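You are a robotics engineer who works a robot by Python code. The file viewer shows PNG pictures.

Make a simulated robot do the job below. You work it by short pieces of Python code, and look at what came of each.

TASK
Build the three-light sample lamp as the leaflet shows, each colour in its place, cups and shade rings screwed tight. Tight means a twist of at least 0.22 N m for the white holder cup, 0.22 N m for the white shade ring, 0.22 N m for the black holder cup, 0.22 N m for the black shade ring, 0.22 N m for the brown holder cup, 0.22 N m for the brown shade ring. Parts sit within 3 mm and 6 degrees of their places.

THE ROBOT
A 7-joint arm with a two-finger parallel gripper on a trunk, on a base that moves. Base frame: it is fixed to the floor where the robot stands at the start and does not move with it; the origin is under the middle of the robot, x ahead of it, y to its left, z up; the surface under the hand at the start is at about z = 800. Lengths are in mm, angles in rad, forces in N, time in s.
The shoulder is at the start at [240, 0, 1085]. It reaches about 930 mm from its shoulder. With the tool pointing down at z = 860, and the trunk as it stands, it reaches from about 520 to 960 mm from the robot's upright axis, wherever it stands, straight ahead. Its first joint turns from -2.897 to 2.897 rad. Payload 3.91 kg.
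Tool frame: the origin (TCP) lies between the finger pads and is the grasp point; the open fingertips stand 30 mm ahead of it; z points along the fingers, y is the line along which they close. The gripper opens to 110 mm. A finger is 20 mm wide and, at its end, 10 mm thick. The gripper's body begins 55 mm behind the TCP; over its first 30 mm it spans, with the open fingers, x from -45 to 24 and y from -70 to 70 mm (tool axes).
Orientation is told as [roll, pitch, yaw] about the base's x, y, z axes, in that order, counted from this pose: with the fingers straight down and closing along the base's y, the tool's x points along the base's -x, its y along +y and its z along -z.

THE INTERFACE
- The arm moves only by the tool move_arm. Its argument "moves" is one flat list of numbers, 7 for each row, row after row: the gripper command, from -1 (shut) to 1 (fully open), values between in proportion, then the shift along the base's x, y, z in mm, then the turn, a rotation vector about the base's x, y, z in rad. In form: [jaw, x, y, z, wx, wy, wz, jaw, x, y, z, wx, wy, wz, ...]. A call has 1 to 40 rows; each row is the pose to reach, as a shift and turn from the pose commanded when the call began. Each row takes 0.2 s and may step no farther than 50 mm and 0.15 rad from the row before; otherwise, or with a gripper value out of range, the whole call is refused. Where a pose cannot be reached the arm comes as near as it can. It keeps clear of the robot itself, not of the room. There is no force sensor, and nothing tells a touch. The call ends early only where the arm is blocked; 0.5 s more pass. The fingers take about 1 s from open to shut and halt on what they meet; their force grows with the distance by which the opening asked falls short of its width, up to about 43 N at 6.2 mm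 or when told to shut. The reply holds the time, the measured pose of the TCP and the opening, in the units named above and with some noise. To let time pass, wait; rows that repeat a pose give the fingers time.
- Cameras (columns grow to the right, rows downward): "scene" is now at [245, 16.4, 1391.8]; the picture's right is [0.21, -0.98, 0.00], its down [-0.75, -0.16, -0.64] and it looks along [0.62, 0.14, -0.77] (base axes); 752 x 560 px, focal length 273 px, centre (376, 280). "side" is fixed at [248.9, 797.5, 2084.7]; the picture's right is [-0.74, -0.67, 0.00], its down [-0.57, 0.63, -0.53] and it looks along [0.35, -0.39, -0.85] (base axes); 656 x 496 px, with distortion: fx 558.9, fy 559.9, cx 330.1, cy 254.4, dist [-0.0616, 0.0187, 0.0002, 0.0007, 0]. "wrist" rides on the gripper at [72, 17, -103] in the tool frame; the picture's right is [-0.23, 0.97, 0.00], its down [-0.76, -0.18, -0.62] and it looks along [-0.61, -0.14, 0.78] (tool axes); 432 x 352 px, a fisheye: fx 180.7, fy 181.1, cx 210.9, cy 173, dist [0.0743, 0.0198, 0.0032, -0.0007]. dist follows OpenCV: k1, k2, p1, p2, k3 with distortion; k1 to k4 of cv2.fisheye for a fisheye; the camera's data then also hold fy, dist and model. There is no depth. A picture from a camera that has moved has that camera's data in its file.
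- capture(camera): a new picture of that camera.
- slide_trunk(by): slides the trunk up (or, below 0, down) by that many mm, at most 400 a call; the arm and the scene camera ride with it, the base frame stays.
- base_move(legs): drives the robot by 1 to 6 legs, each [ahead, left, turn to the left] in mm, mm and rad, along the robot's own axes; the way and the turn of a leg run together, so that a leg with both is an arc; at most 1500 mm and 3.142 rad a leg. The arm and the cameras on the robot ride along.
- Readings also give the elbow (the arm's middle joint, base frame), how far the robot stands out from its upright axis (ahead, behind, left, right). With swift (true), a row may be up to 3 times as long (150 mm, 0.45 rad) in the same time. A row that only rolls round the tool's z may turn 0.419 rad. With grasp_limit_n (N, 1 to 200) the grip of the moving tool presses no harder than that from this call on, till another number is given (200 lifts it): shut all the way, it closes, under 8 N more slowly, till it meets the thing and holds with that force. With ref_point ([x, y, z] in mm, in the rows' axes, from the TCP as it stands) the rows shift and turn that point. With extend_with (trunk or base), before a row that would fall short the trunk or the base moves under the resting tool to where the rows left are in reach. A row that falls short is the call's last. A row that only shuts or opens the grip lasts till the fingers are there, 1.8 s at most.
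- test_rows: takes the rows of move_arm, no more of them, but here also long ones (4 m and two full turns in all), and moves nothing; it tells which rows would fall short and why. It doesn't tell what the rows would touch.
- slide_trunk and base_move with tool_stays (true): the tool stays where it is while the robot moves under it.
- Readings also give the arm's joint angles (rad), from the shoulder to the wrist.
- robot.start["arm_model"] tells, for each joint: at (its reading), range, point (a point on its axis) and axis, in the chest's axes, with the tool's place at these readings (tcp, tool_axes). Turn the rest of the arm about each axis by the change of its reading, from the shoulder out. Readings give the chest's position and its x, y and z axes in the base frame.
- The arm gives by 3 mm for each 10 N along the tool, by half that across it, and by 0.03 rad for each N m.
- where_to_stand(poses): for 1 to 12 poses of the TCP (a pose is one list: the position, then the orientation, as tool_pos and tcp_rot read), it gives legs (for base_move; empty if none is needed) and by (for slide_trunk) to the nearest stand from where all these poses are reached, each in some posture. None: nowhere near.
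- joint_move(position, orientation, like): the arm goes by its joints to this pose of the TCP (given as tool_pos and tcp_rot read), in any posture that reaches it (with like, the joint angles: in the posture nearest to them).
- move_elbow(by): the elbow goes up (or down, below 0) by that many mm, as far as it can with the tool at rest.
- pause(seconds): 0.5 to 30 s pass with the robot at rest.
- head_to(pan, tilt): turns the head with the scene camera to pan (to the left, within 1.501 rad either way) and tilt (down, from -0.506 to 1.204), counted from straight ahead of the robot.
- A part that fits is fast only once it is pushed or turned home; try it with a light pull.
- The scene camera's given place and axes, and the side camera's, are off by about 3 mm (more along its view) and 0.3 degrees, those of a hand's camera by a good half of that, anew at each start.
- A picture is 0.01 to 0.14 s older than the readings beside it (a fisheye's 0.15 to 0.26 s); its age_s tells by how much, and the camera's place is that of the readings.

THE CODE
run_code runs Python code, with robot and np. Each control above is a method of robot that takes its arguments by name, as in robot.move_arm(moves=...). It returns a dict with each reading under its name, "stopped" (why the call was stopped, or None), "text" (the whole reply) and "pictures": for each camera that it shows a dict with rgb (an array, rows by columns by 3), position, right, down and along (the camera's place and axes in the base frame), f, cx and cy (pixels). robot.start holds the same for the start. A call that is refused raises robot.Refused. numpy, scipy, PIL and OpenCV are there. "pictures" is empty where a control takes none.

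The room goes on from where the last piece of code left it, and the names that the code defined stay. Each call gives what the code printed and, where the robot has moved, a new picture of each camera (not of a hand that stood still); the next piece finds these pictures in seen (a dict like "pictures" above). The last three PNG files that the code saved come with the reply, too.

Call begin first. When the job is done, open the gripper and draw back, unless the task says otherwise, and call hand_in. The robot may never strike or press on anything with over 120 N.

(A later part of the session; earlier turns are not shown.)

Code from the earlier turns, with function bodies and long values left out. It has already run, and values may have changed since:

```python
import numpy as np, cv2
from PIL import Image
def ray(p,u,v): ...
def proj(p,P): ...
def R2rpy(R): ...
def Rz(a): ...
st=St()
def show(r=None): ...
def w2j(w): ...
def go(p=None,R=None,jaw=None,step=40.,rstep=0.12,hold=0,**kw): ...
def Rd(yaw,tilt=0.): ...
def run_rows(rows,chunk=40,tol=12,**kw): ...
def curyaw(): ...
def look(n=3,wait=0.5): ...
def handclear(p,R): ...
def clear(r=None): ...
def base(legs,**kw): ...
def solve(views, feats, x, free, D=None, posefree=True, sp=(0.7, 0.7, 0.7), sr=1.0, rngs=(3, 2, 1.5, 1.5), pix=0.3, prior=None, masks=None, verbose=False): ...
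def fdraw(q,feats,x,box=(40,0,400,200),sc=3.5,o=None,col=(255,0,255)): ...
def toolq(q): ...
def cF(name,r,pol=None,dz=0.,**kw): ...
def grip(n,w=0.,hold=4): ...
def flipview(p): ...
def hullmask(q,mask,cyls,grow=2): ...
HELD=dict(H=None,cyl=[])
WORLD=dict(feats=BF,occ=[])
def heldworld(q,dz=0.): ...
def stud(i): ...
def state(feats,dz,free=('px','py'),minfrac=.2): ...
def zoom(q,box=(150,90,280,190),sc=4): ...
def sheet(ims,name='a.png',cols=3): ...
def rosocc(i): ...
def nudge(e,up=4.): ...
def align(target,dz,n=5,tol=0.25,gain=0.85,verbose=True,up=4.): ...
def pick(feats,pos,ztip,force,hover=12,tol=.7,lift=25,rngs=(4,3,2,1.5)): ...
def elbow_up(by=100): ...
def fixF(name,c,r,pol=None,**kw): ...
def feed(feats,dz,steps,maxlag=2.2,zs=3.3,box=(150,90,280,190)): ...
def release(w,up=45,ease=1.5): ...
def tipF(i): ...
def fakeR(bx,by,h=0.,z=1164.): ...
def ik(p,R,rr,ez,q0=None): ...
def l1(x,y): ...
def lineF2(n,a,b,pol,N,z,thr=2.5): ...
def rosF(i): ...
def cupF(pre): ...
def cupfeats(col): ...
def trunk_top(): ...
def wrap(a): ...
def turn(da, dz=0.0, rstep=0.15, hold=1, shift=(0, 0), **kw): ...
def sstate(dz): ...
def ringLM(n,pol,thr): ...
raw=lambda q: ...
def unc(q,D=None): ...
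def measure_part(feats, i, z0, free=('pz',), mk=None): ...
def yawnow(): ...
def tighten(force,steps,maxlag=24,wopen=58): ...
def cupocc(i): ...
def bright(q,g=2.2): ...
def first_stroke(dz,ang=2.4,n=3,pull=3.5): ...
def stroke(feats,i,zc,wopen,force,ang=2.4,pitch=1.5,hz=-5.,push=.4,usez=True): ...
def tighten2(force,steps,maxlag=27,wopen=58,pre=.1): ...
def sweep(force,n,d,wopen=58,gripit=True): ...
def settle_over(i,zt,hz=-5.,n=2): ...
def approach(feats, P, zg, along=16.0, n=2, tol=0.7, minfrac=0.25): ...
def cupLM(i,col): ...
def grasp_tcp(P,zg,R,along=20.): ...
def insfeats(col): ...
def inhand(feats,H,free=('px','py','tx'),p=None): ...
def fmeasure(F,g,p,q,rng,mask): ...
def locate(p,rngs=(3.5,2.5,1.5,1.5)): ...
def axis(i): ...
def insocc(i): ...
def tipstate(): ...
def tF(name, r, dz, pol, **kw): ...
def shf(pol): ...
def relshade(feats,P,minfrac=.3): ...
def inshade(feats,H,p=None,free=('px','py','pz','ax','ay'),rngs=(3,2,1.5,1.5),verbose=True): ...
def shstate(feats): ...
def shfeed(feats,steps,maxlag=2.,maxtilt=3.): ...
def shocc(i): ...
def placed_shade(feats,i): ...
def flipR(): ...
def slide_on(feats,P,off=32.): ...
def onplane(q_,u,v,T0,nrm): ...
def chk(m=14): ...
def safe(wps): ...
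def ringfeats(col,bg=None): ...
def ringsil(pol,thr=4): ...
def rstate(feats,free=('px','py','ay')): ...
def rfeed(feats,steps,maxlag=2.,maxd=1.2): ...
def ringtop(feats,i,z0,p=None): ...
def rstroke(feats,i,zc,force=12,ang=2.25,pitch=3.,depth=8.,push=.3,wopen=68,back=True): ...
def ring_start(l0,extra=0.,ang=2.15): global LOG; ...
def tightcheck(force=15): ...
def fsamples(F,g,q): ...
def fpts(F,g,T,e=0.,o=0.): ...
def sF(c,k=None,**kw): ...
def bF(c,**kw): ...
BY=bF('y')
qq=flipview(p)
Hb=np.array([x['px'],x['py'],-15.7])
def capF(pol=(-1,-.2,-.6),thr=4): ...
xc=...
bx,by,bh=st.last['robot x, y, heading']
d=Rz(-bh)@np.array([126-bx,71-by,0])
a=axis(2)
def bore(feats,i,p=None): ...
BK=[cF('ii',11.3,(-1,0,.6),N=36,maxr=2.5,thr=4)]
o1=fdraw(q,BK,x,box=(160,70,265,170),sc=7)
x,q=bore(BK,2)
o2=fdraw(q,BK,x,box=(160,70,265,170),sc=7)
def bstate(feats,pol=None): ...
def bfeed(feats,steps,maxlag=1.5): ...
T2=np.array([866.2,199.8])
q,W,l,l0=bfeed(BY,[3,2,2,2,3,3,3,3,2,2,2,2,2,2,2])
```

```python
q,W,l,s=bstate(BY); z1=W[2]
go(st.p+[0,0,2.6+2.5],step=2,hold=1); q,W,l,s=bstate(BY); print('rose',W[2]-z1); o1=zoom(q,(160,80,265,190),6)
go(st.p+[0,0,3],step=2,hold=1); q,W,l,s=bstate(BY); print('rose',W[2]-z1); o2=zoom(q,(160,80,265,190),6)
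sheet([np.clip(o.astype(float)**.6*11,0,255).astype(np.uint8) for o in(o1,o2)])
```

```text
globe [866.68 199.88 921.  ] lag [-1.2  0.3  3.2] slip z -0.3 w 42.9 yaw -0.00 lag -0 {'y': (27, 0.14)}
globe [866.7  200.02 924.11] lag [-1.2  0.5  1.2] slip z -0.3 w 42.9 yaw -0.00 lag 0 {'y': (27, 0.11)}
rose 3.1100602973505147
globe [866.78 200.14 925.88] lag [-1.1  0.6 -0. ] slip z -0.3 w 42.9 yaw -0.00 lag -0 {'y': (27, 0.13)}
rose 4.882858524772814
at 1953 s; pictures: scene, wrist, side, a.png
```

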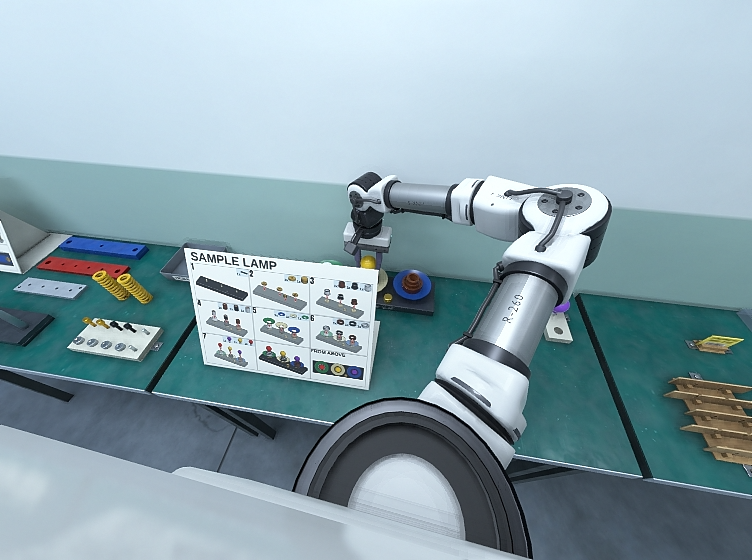

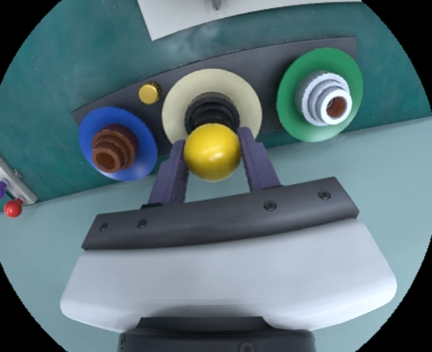

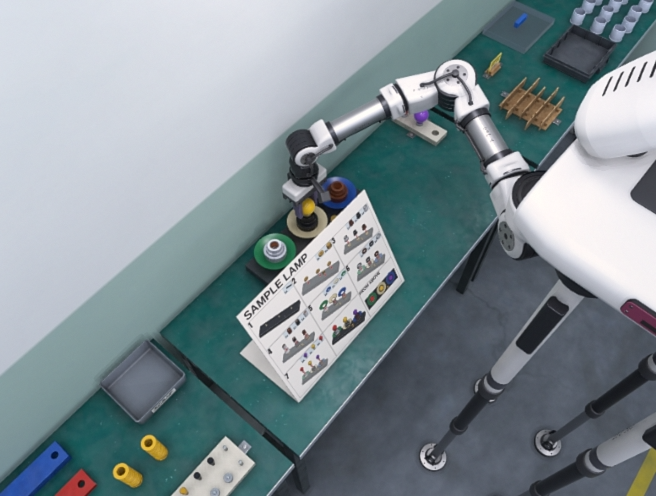

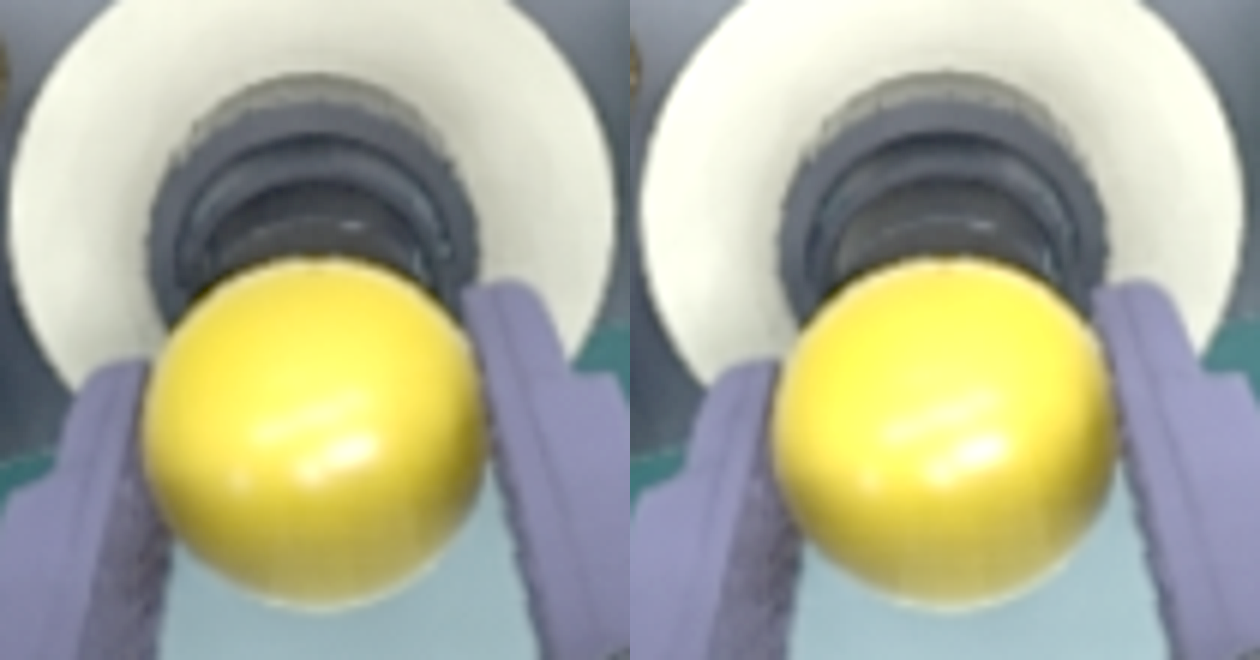

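```python
go(st.p+[0,0,-8.1],step=2,hold=1); q,W,l,s=bstate(BY); ims=[]
for k in range(6):
    turn(-.28,rstep=.1); q,W,l,s=bstate(BY); ims.append(zoom(bright(q,1.6),(160,80,265,190),4.5))
    if wrap(st.last['tcp_rot'][2]-curyaw())*1e3>14: print('twist'); break
z1=W[2]; print(clear())
go(st.p+[0,0,l[2]-.6+2.5],step=2,hold=1); q,W,l,s=bstate(BY); print('rose',W[2]-z1)
sheet(ims)
```

```text
globe [865.99 199.58 920.97] lag [-1.9  0.   3.2] slip z -0.3 w 42.9 yaw -0.00 lag -0 {'y': (27, 0.16)}
globe [866.55 200.56 920.87] lag [-1.4  1.   3.1] slip z -0.3 w 42.9 yaw -0.28 lag 5 {'y': (27, 0.13)}
globe [866.29 200.15 920.86] lag [-1.7  0.5  3.1] slip z -0.2 w 42.9 yaw -0.56 lag 0 {'y': (27, 0.18)}
globe [865.97 200.25 919.6 ] lag [-2.   0.7  1.8] slip z -0.0 w 42.9 yaw -0.84 lag 4 {'y': (27, 0.25)}
globe [866.28 200.75 919.73] lag [-1.6  1.2  1.9] slip z 0.4 w 42.6 yaw -1.12 lag 1 {'y': (28, 0.13)}
globe [866.04 200.53 919.58] lag [-1.9  1.   1.8] slip z 0.5 w 42.6 yaw -1.40 lag 2 {'y': (27, 0.12)}
globe [866.44 200.8  919.77] lag [-1.5  1.3  2. ] slip z 0.7 w 43.0 yaw -1.68 lag -2 {'y': (27, 0.17)}
{'upper': 223, 'fore': 82, 'hand': (64, 22), 'elbwall': 223}
globe [866.61 200.8  920.47] lag [-1.3  1.3 -1.2] slip z 0.7 w 42.7 yaw -1.68 lag -2 {'y': (26, 0.19)}
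rose 0.6976412473060236
at 1964 s; pictures: scene, wrist, side, a.png
```

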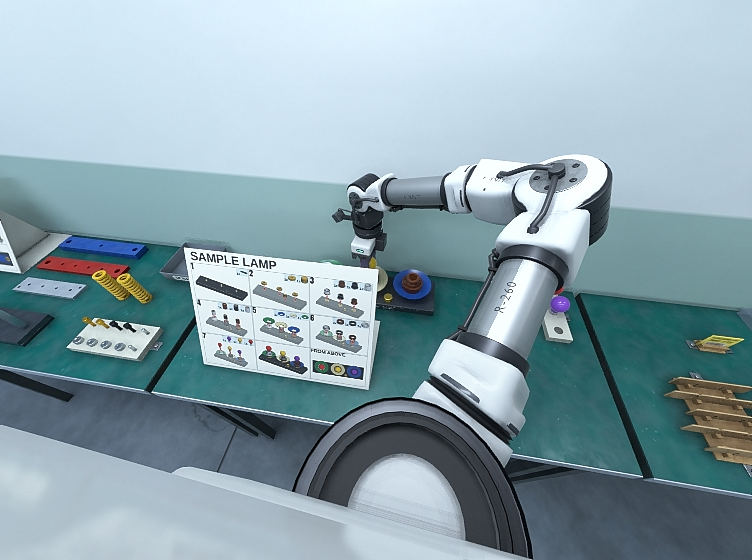

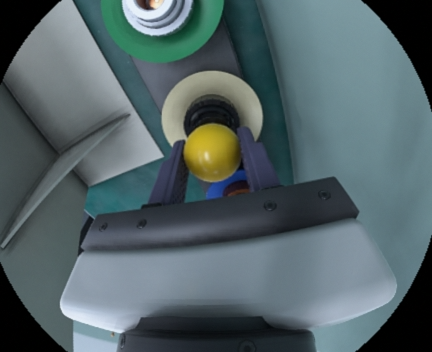

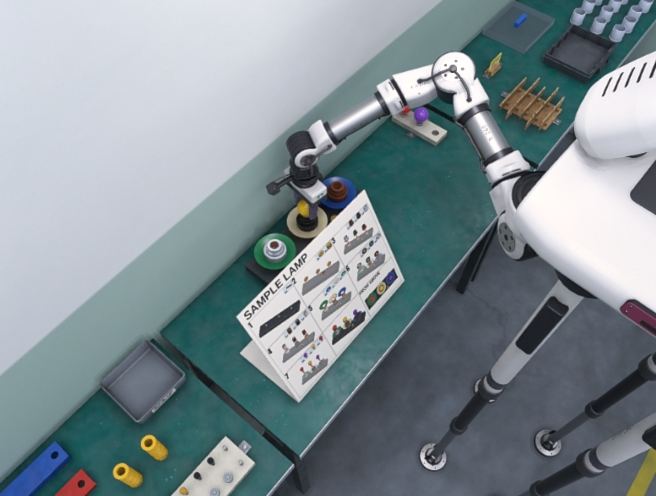

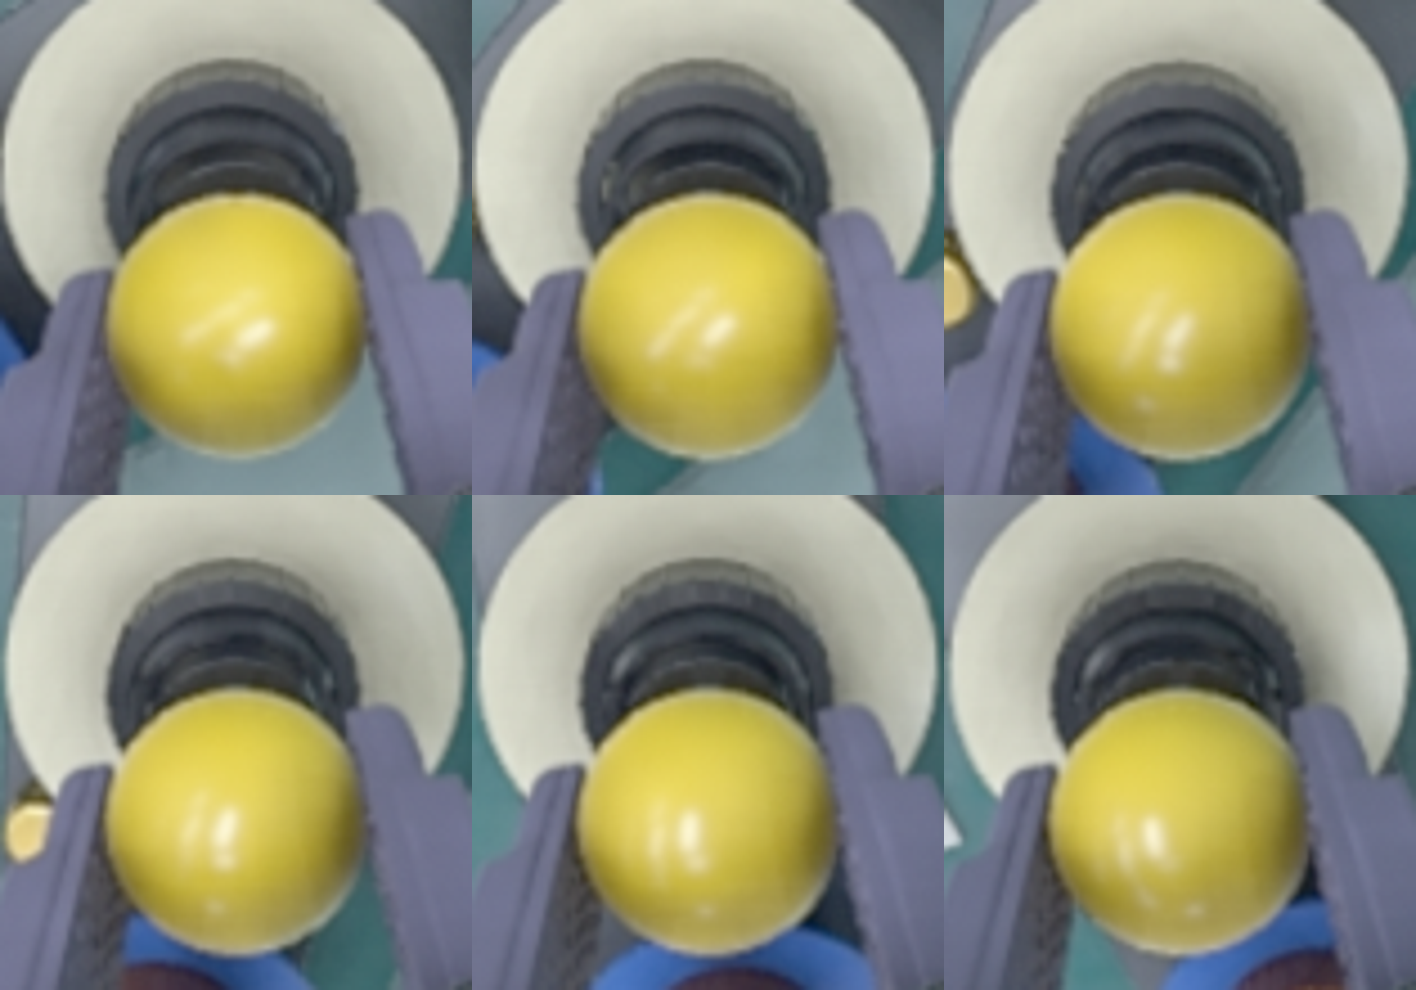

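```python
ims=[]
for d in(1,1):
    go(st.p+[0,0,d],step=2,hold=1); q,W,l,s=bstate(BY); print('rose',W[2]-z1,'globe',W[2]+s); ims.append(zoom(bright(q,1.6),(160,80,265,190),6))
sheet(ims)
```

```text
globe [866.62 199.7  921.63] lag [-1.3  0.2 -1. ] slip z 0.7 w 42.7 yaw -1.68 lag -3 {'y': (27, 0.18)}
rose 1.8667642063612675 globe 922.3167329277586
globe [866.67 199.82 922.58] lag [-1.3  0.3 -1.1] slip z 0.7 w 42.7 yaw -1.68 lag -3 {'y': (27, 0.17)}
rose 2.8139968977792478 globe 923.2641487150895
at 1966 s; pictures: scene, wrist, side, a.png
```

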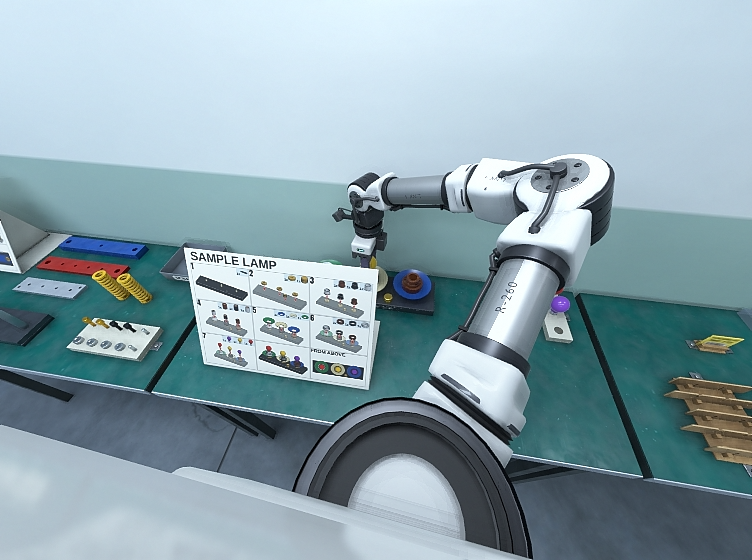

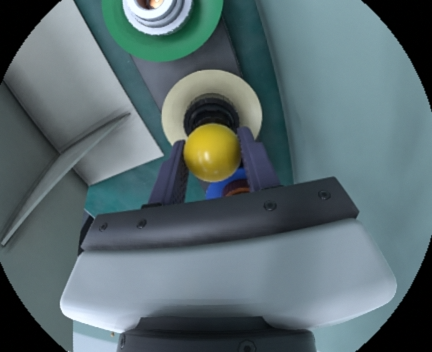

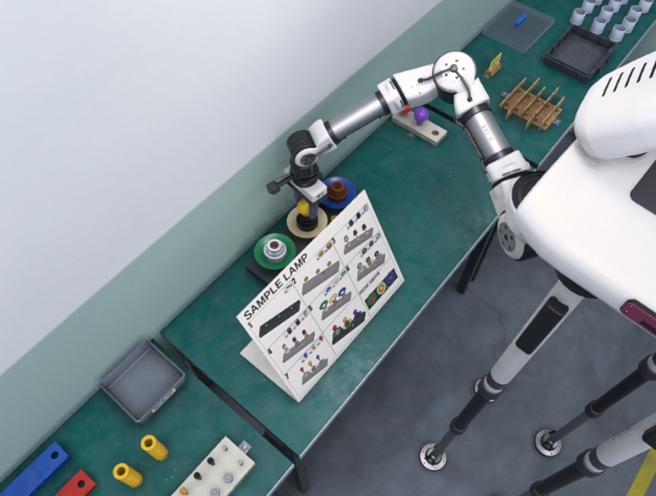

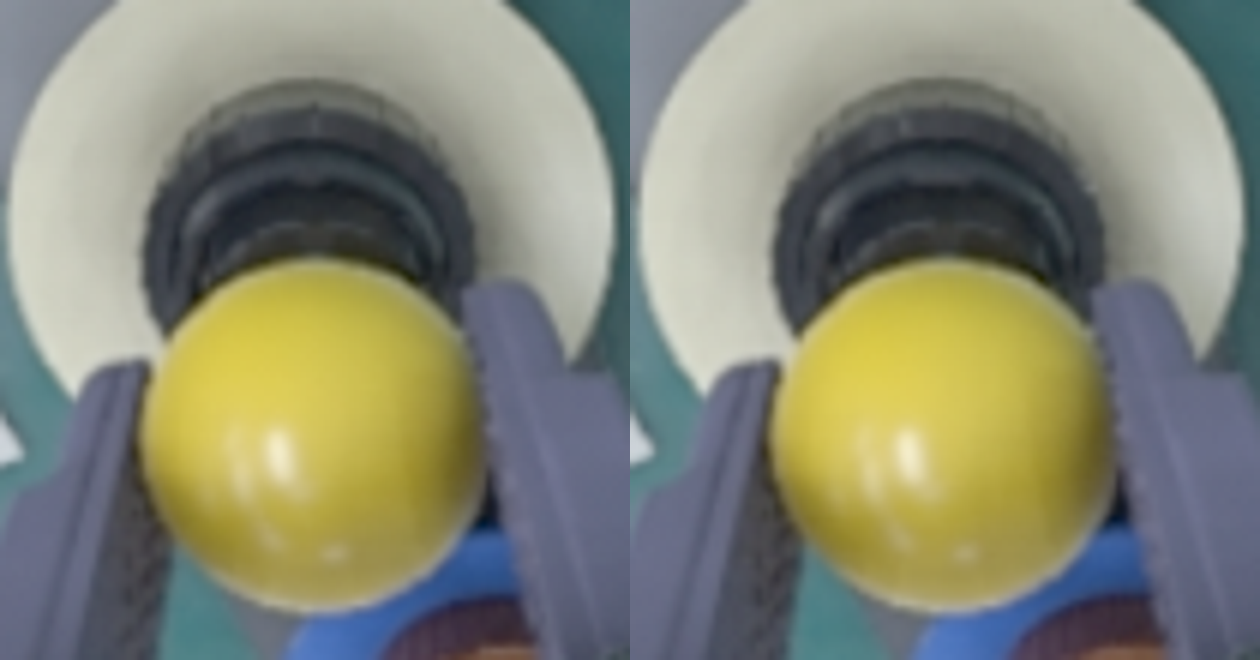

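```python
ims=[]
for d in(5,5):
    go(st.p+[0,0,d],step=2,hold=1); q,W,l,s=bstate(BY); print('globe',W[2]+s); ims.append(zoom(bright(q,1.6),(160,80,265,190),6))
sheet(ims)
```

```text
globe [866.65 200.3  927.14] lag [-1.3  0.8 -1.5] slip z 0.6 w 42.7 yaw -1.68 lag -3 {'y': (27, 0.18)}
globe 927.7689524507839
globe [866.65 199.86 933.03] lag [-1.3  0.4 -0.6] slip z 0.5 w 42.7 yaw -1.68 lag -3 {'y': (27, 0.16)}
globe 933.5331460178814
at 1969 s; pictures: scene, wrist, side, a.png
```

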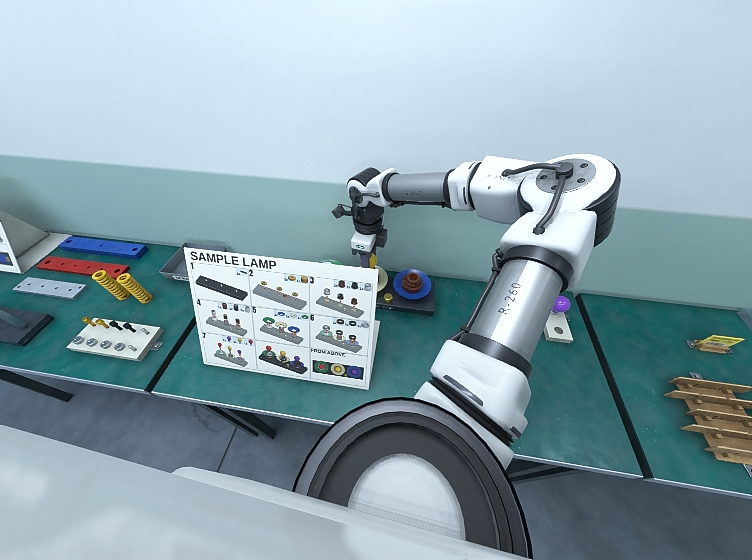

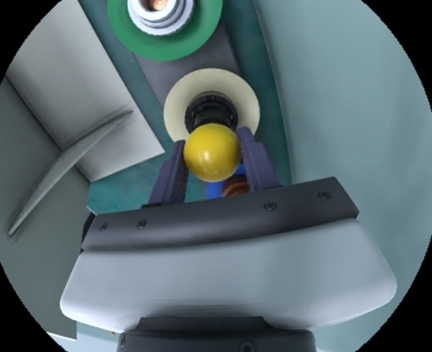

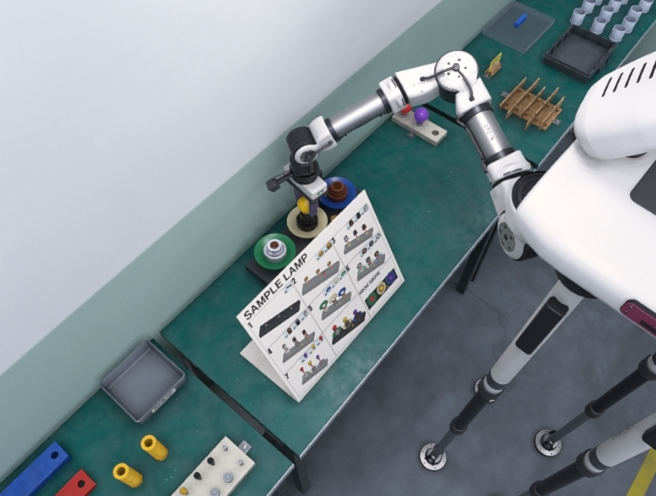

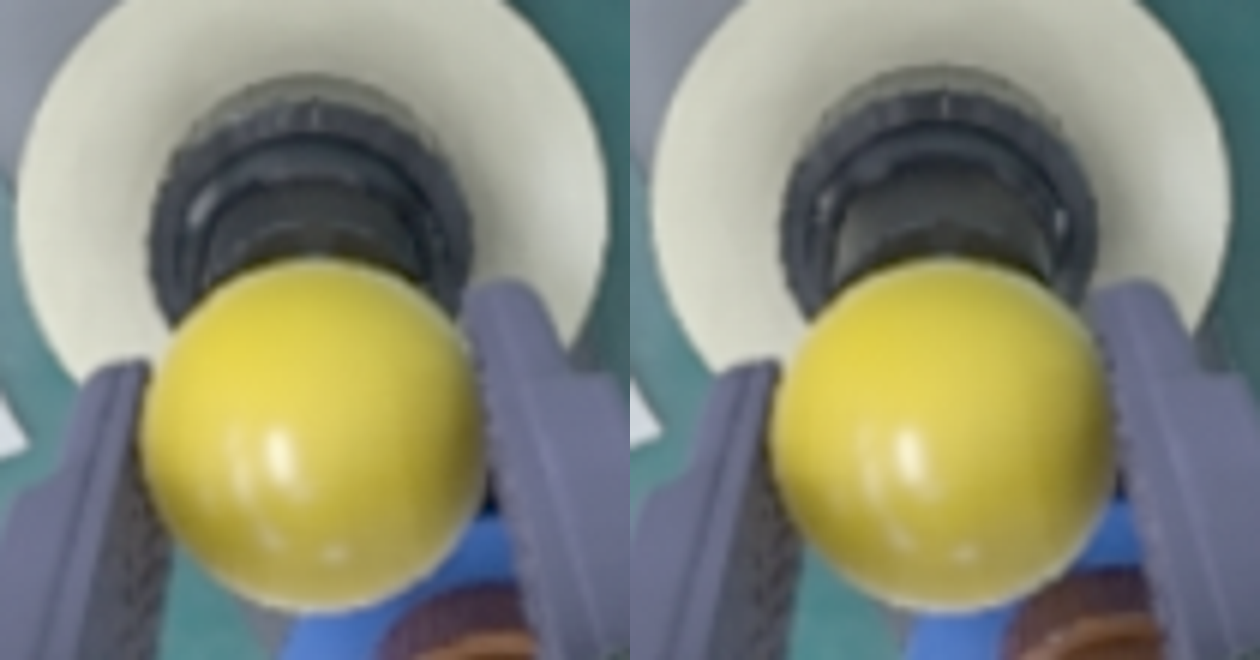

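```python
HELD['H']=HELD['H']+[0,0,.6]
go(st.p+[0,0,-8],step=2,hold=1)
q,W,l,l0=bfeed(BY,[2,2,1,1,1,1],maxlag=1.8)
print('seat',W[2]+0, l)
go(st.p+[0,0,1.],hold=1)
run_rows([(st.p,st.R,w2j(58))]*3); turn(-curyaw()+.3,rstep=.3)
p=look(3); q=locate(p)
xb,_,_=solve([q],BY,dict(px=866.2,py=199.8,pz=920.5,R=22.),['px','py','pz'],posefree=False,rngs=(3,2,1.5,1.5)); print(xb,solve.info)
Image.fromarray(fdraw(bright(q,1.5),BY,xb,box=(150,70,280,195),sc=6)).save('b.png')
```

```text
globe [866.56 200.31 925.6 ] lag [-1.4  0.8 -0.7] slip z 0.1 w 42.7 yaw -1.68 lag -2 {'y': (27, 0.19)}
globe [866.62 200.12 923.94] lag [-1.3  0.6 -0.3] slip z 0.1 w 42.7 yaw -1.68 lag -3 {'y': (27, 0.19)}
globe [866.64 200.24 921.69] lag [-1.3  0.7 -0.6] slip z 0.1 w 42.7 yaw -1.68 lag -2 {'y': (27, 0.21)}
globe [866.86 200.2  921.1 ] lag [-1.1  0.7 -0.2] slip z 0.1 w 42.7 yaw -1.68 lag -3 {'y': (27, 0.21)}
globe [866.7  200.22 920.38] lag [-1.3  0.7  0.1] slip z 0.1 w 42.7 yaw -1.68 lag -3 {'y': (27, 0.15)}
globe [866.64 200.17 920.39] lag [-1.3  0.7  1.1] slip z 0.2 w 42.7 yaw -1.68 lag -3 {'y': (26, 0.2)}
globe [866.56 200.28 920.26] lag [-1.4  0.8  2. ] slip z 0.1 w 42.7 yaw -1.68 lag -3 {'y': (26, 0.15)}
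  resistance
seat 920.2629656754073 [-1.438  0.758  1.995]
{'px': np.float64(867.2834117208791), 'py': np.float64(200.34178355878132), 'pz': np.float64(920.3829686602154), 'R': 22.0} {'y': (44, 0.1)}
at 1981 s; pictures: scene, wrist, side, a.png, b.png
```

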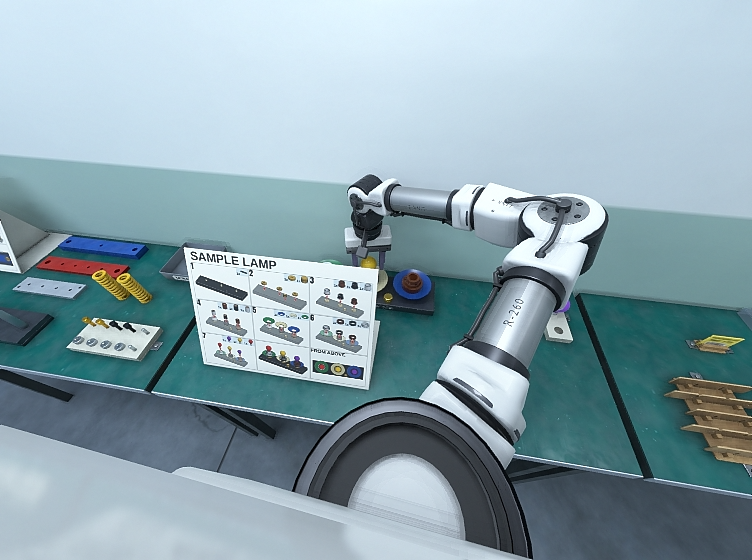

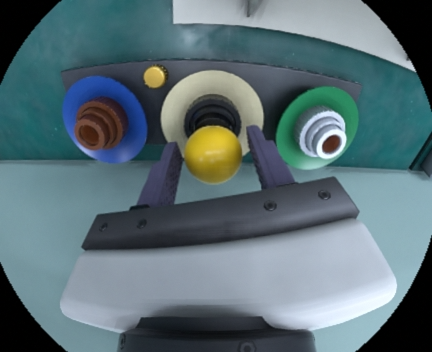

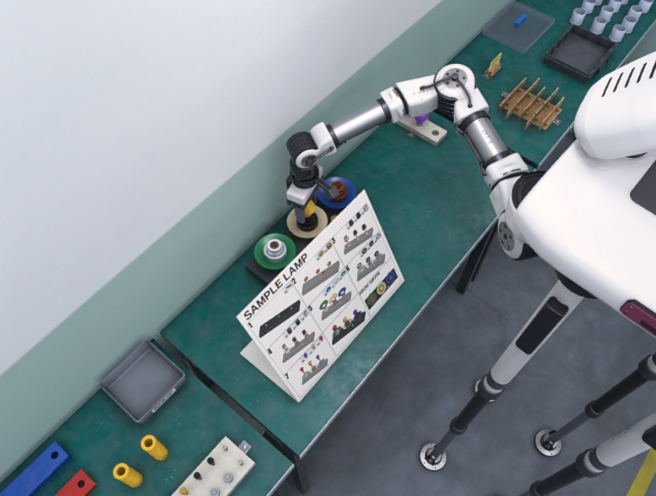

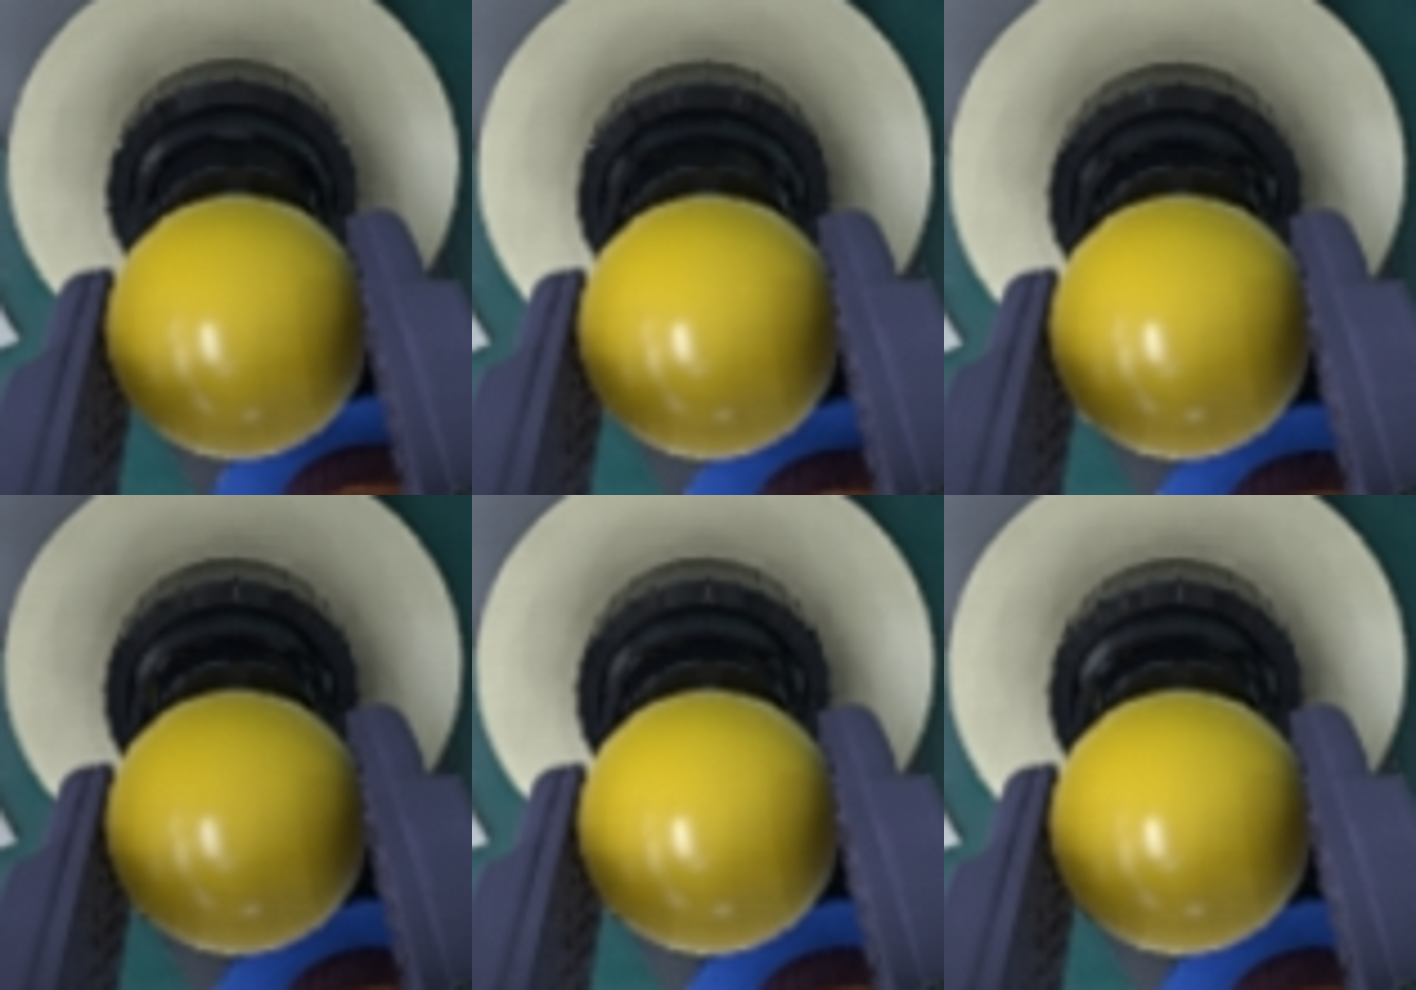

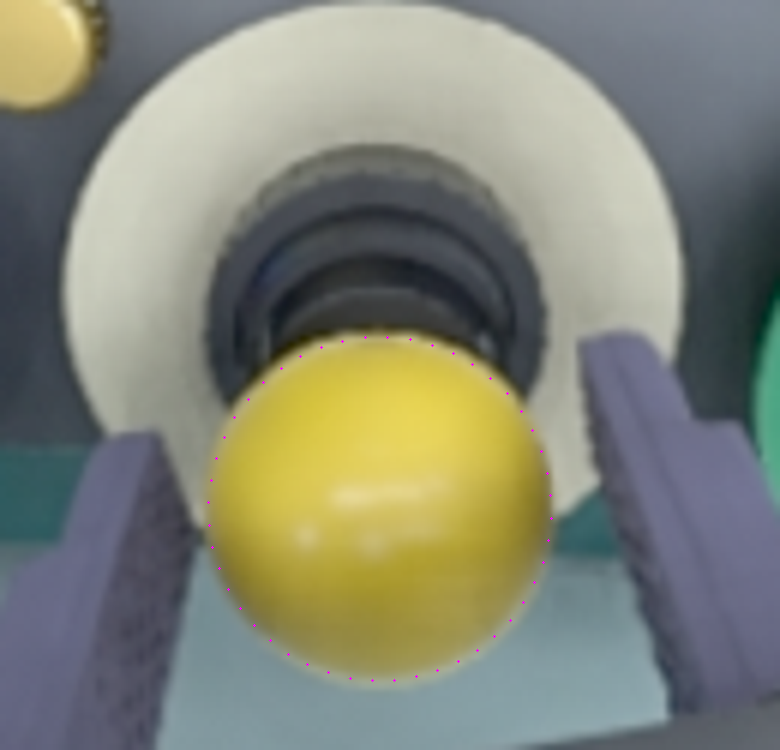

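```python
HELD['H']=np.array([0.,.1,-15.2])
Lf=sweep(12,6,.05,gripit=False); turn(.3,rstep=.3)
grip(12,hold=3); q,W,l,s=bstate(BY)
go(st.p+[0,0,-.5],hold=1)
Lg=sweep(12,20,.08,gripit=False); q,W,l,s=bstate(BY); print(W[2]+s)
```

```text
w [57.7 57.7 57.7 57.7 57.7 57.7]
lag [ 2. -2.  4. -1.  1.  4.] mean 1.2
globe [865.68 199.02 919.87] lag [-2.2 -0.6  0.7] slip z 2.6 w 42.2 yaw 0.30 lag 3 {'y': (27, 0.53)}
w [42.2 42.2 42.2 42.2 42.2 42.2 42.2 42.2 42.2 42.2 42.2 42.2 42.2 42.2 42.2 42.2 42.2 42.2 42.2 42.2]
lag [2. 5. 1. 5. 2. 5. 4. 3. 1. 3. 6. 1. 3. 1. 3. 6. 3. 4. 5. 5.] mean 3.5
globe [866.13 200.36 918.51] lag [-1.8  0.8 -0.2] slip z 2.6 w 42.2 yaw -1.30 lag 4 {'y': (26, 0.68)}
921.1108966920477
at 2001 s; pictures: scene, wrist, side
```

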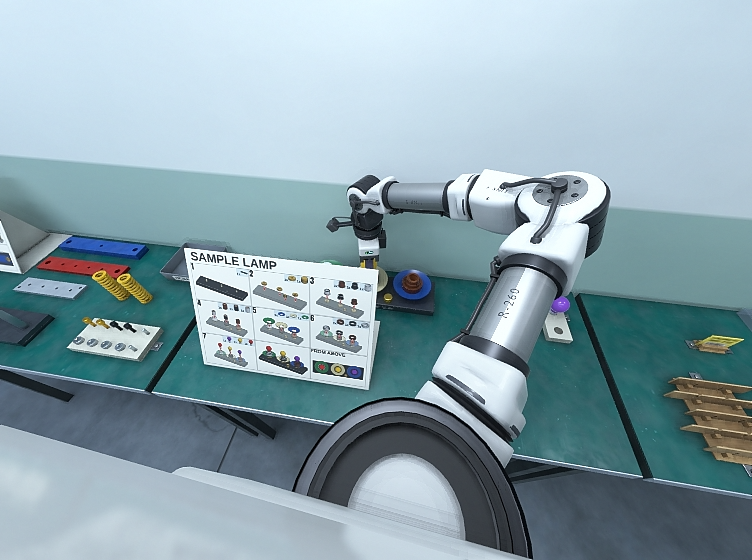

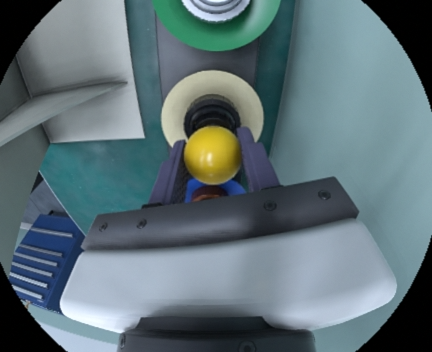

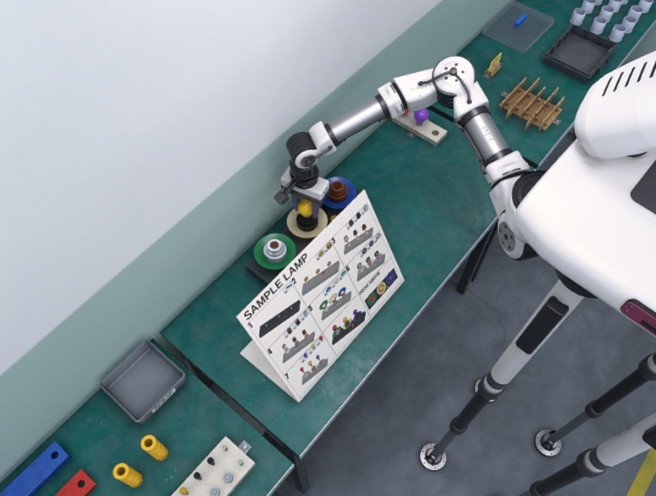

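```python
run_rows([(st.p,st.R,w2j(60))]*3); HELD['H']=None
go(st.p+[0,0,45],step=12); go([866,199,995],Rd(0),step=20)
def bulbocc(i): a=axis(i); return [(a[0],a[1],899,921,14,23),(a[0],a[1],921,943,23,12)]
WORLD['occ']+=bulbocc(2)
a=axis(1); go([a[0],a[1]-17,995],step=25,hold=1); elbow_up(60); chk()
VB=[]
for p_ in([a[0]+8,a[1]-17,940],[a[0]+8,a[1]+15,940],[a[0]-10,a[1]-17,945]):
    print(handclear(np.array(p_),Rd(0))); go(p_,step=15,hold=1); chk(); p=look(6); VB.append(locate(p))
sheet([zoom(bright(v,1.4),(lambda u:(int(u[0])-28,int(u[1])-28,int(u[0])+28,int(u[1])+28))(proj(v,np.array([[a[0],a[1],885.]]))[0]),10) for v in VB])
print([(lambda u:(int(u[0])-28,int(u[1])-28))(proj(v,np.array([[a[0],a[1],885.]]))[0]) for v in VB])
```

```text
elbow [689.9, 8.0, 1313.1] None
{'upper': 202, 'fore': 125, 'hand': (40, 31), 'elbwall': 207}
(49, 22)
{'upper': 165, 'fore': 84, 'hand': (48, 22), 'elbwall': 189}
(50, 20)
{'upper': 145, 'fore': 83, 'hand': (48, 22), 'elbwall': 182}
(31, 40)
{'upper': 174, 'fore': 81, 'hand': (29, 42), 'elbwall': 192}
[(200, 92), (167, 100), (203, 107)]
at 2014 s; pictures: scene, wrist, side, a.png
```

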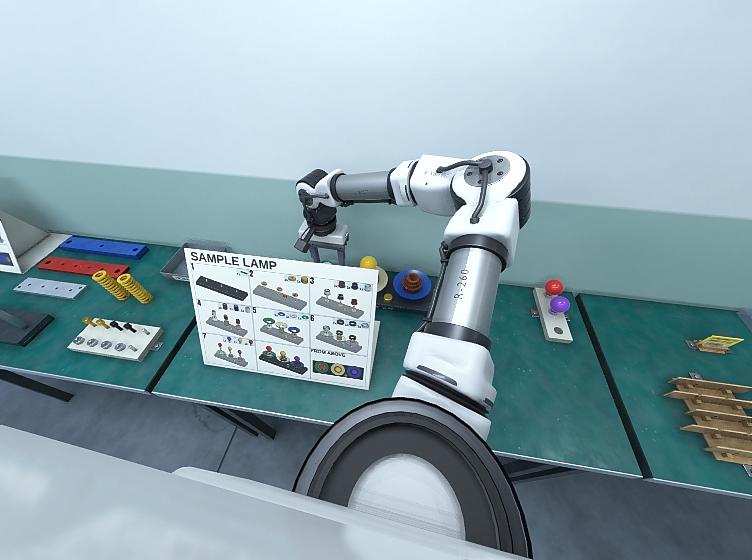

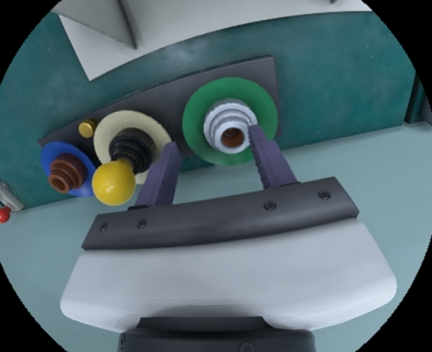

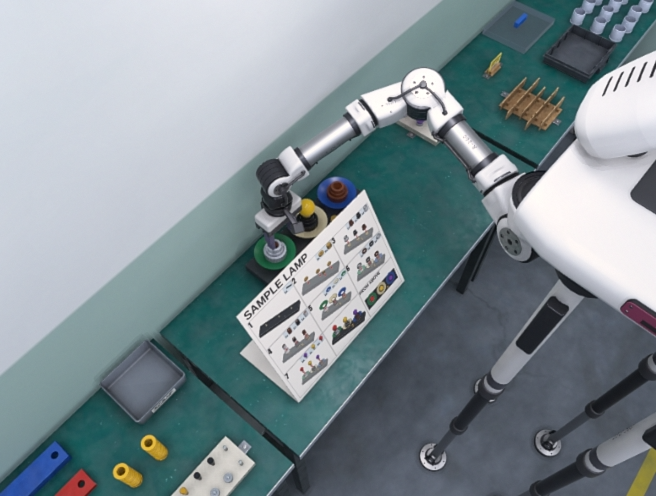

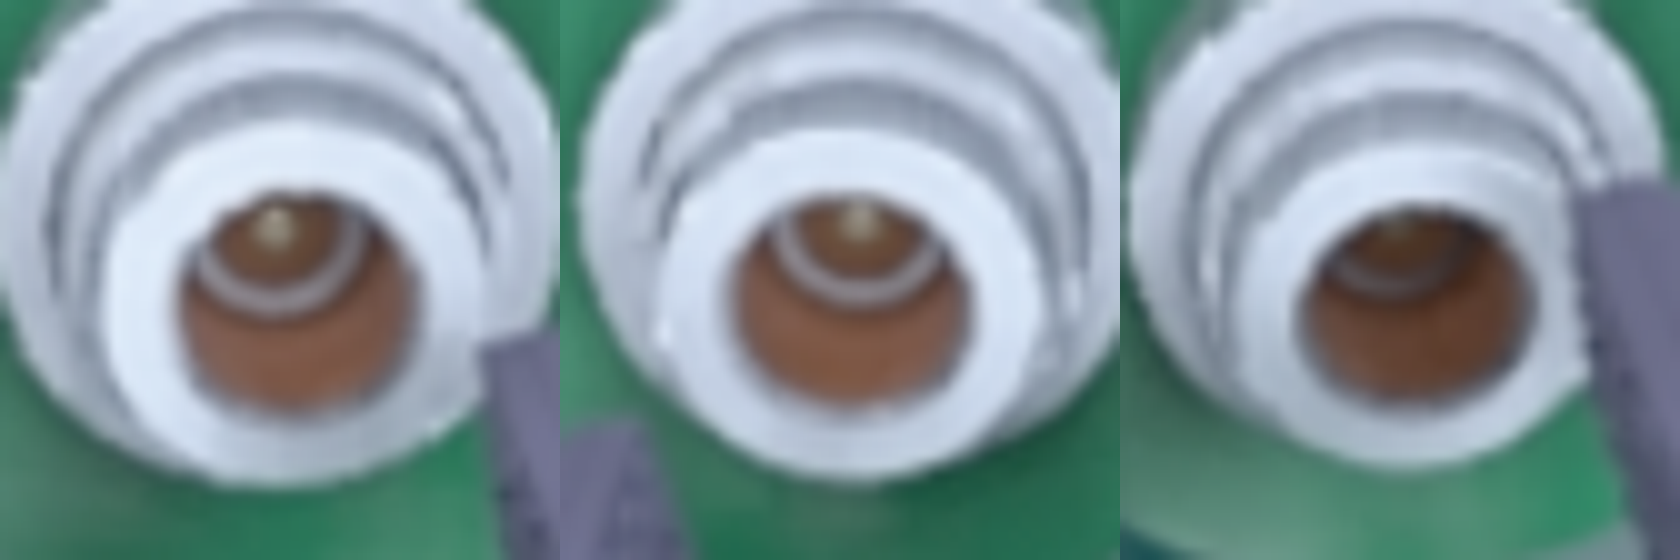

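```python
ft=[cF('io',17.8,(-1,-1,-1),N=40,maxr=2.5,thr=5)]
x,_,_=solve(VB[:2],ft,dict(px=a[0],py=a[1],pz=890.5,dr=0.),['px','py','dr'],posefree=False,rngs=(2.5,2,1.5)); print(x,solve.info)
c=np.array([x['px'],x['py']])
for v,uv in zip(VB,[(227.0,114.0),(167+(858-560)/10-.5,100+22-.5)]):
    o,d=ray(v,*uv); s=((c-o[:2])@d[:2])/(d[:2]@d[:2]); print('contact',o+s*d)
ff=[dict(kind='circle',name='fl',N=24,arc=(1.9,4.38),pol=(-.3,-1,-1),thr=5,f=lambda x:[c[0],c[1],x['z'],x['r']])]
for z_ in(868,871):
    xf,_,_=solve(VB[:2],ff,dict(z=z_,r=10.),['z','r'],posefree=False,rngs=(2.5,2,1.5)); print(xf,solve.info,solve.sd)
sheet([fdraw(bright(v,1.4),ff,xf,box=b,sc=10) for v,b in zip(VB,[(200,92,256,148),(167,100,223,156)])])
```

```text
{'px': np.float64(862.2806963703869), 'py': np.float64(324.5553657022845), 'pz': 890.5, 'dr': np.float64(0.1069656378299357)} {'io': (75, 0.17)}
contact [862.287 324.362 867.955]
contact [862.106 324.167 868.937]
{'z': np.float64(869.8800872370866), 'r': np.float64(9.011502821395913)} {'fl': (48, 0.1)} [0.647 0.243]
{'z': np.float64(869.8814165886542), 'r': np.float64(9.01092507857525)} {'fl': (48, 0.1)} [0.647 0.243]
at 2014 s; pictures: a.png
```

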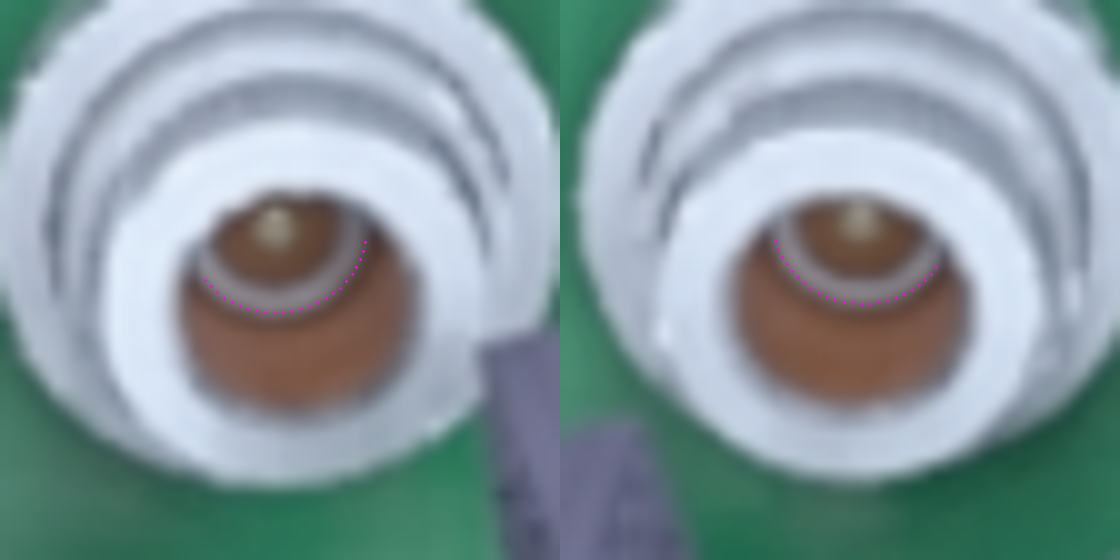

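```python
go([863,320,1000],step=20); go([866.5,200,1000],jaw=w2j(0),step=25,hold=3,grasp_limit_n=10); chk()
p=look(3); q=locate(p)
xb,_,_=solve([q],BY,dict(px=866.5,py=200,pz=920.4,R=22.),['px','py','pz'],posefree=False,rngs=(3,2,1.5,1.5)); print(xb,solve.info)
go([866.5,200,976],step=10,hold=1)
q,tp=tipstate(); e=np.array([866.5,200])-(tp+30*toolq(q)[1][:,2])[:2]
if np.linalg.norm(e)>.5: nudge(e,2); q,tp=tipstate()
for d in(2,1.5,1.5,1.5,1.5,1.5,1):
    go(st.p+[0,0,-d],step=2,hold=1); q,tp=tipstate()
    if tp[2]-st.p[2]>6.3: break
o1=zoom(q,(150,70,280,195),5)
go(st.p+[0,0,5],step=2,hold=1); q,tp=tipstate()
go([st.p[0],st.p[1],1000],step=10,hold=1)
p=look(3); q=locate(p)
xb,_,_=solve([q],BY,dict(px=866.5,py=200,pz=920.4,R=22.),['px','py','pz'],posefree=False,rngs=(3,2,1.5,1.5)); print(xb,solve.info)
sheet([o1,fdraw(q,BY,xb,box=(150,70,280,195),sc=5)])
```

```text
{'upper': 237, 'fore': 121, 'hand': (40, 33), 'elbwall': 235}
{'px': np.float64(867.66557493806), 'py': np.float64(200.2896563383403), 'pz': np.float64(918.2084737066555), 'R': 22.0} {'y': (38, 0.13)}
tip [864.22 199.72 946.98] lag [-2.4 -0.4  1. ]
tip [866.9  200.38 947.18] lag [-2.  -0.   1.2]
tip [867.   200.29 945.65] lag [-1.8 -0.1  1.6]
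tip [867.11 200.14 944.3 ] lag [-1.7 -0.3  1.8]
tip [866.34 200.11 944.28] lag [-2.6 -0.3  3.3]
tip [866.64 200.19 944.25] lag [-2.3 -0.2  4.7]
tip [866.78 200.24 944.23] lag [-2.1 -0.1  6.2]
tip [866.8  200.34 944.24] lag [-2.1 -0.   7.7]
tip [866.87 200.27 944.22] lag [-2.  -0.1  2.7]
{'px': np.float64(867.341043240223), 'py': np.float64(200.35087211500283), 'pz': np.float64(918.3959120165363), 'R': 22.0} {'y': (34, 0.09)}
at 2031 s; pictures: scene, wrist, side, a.png
```

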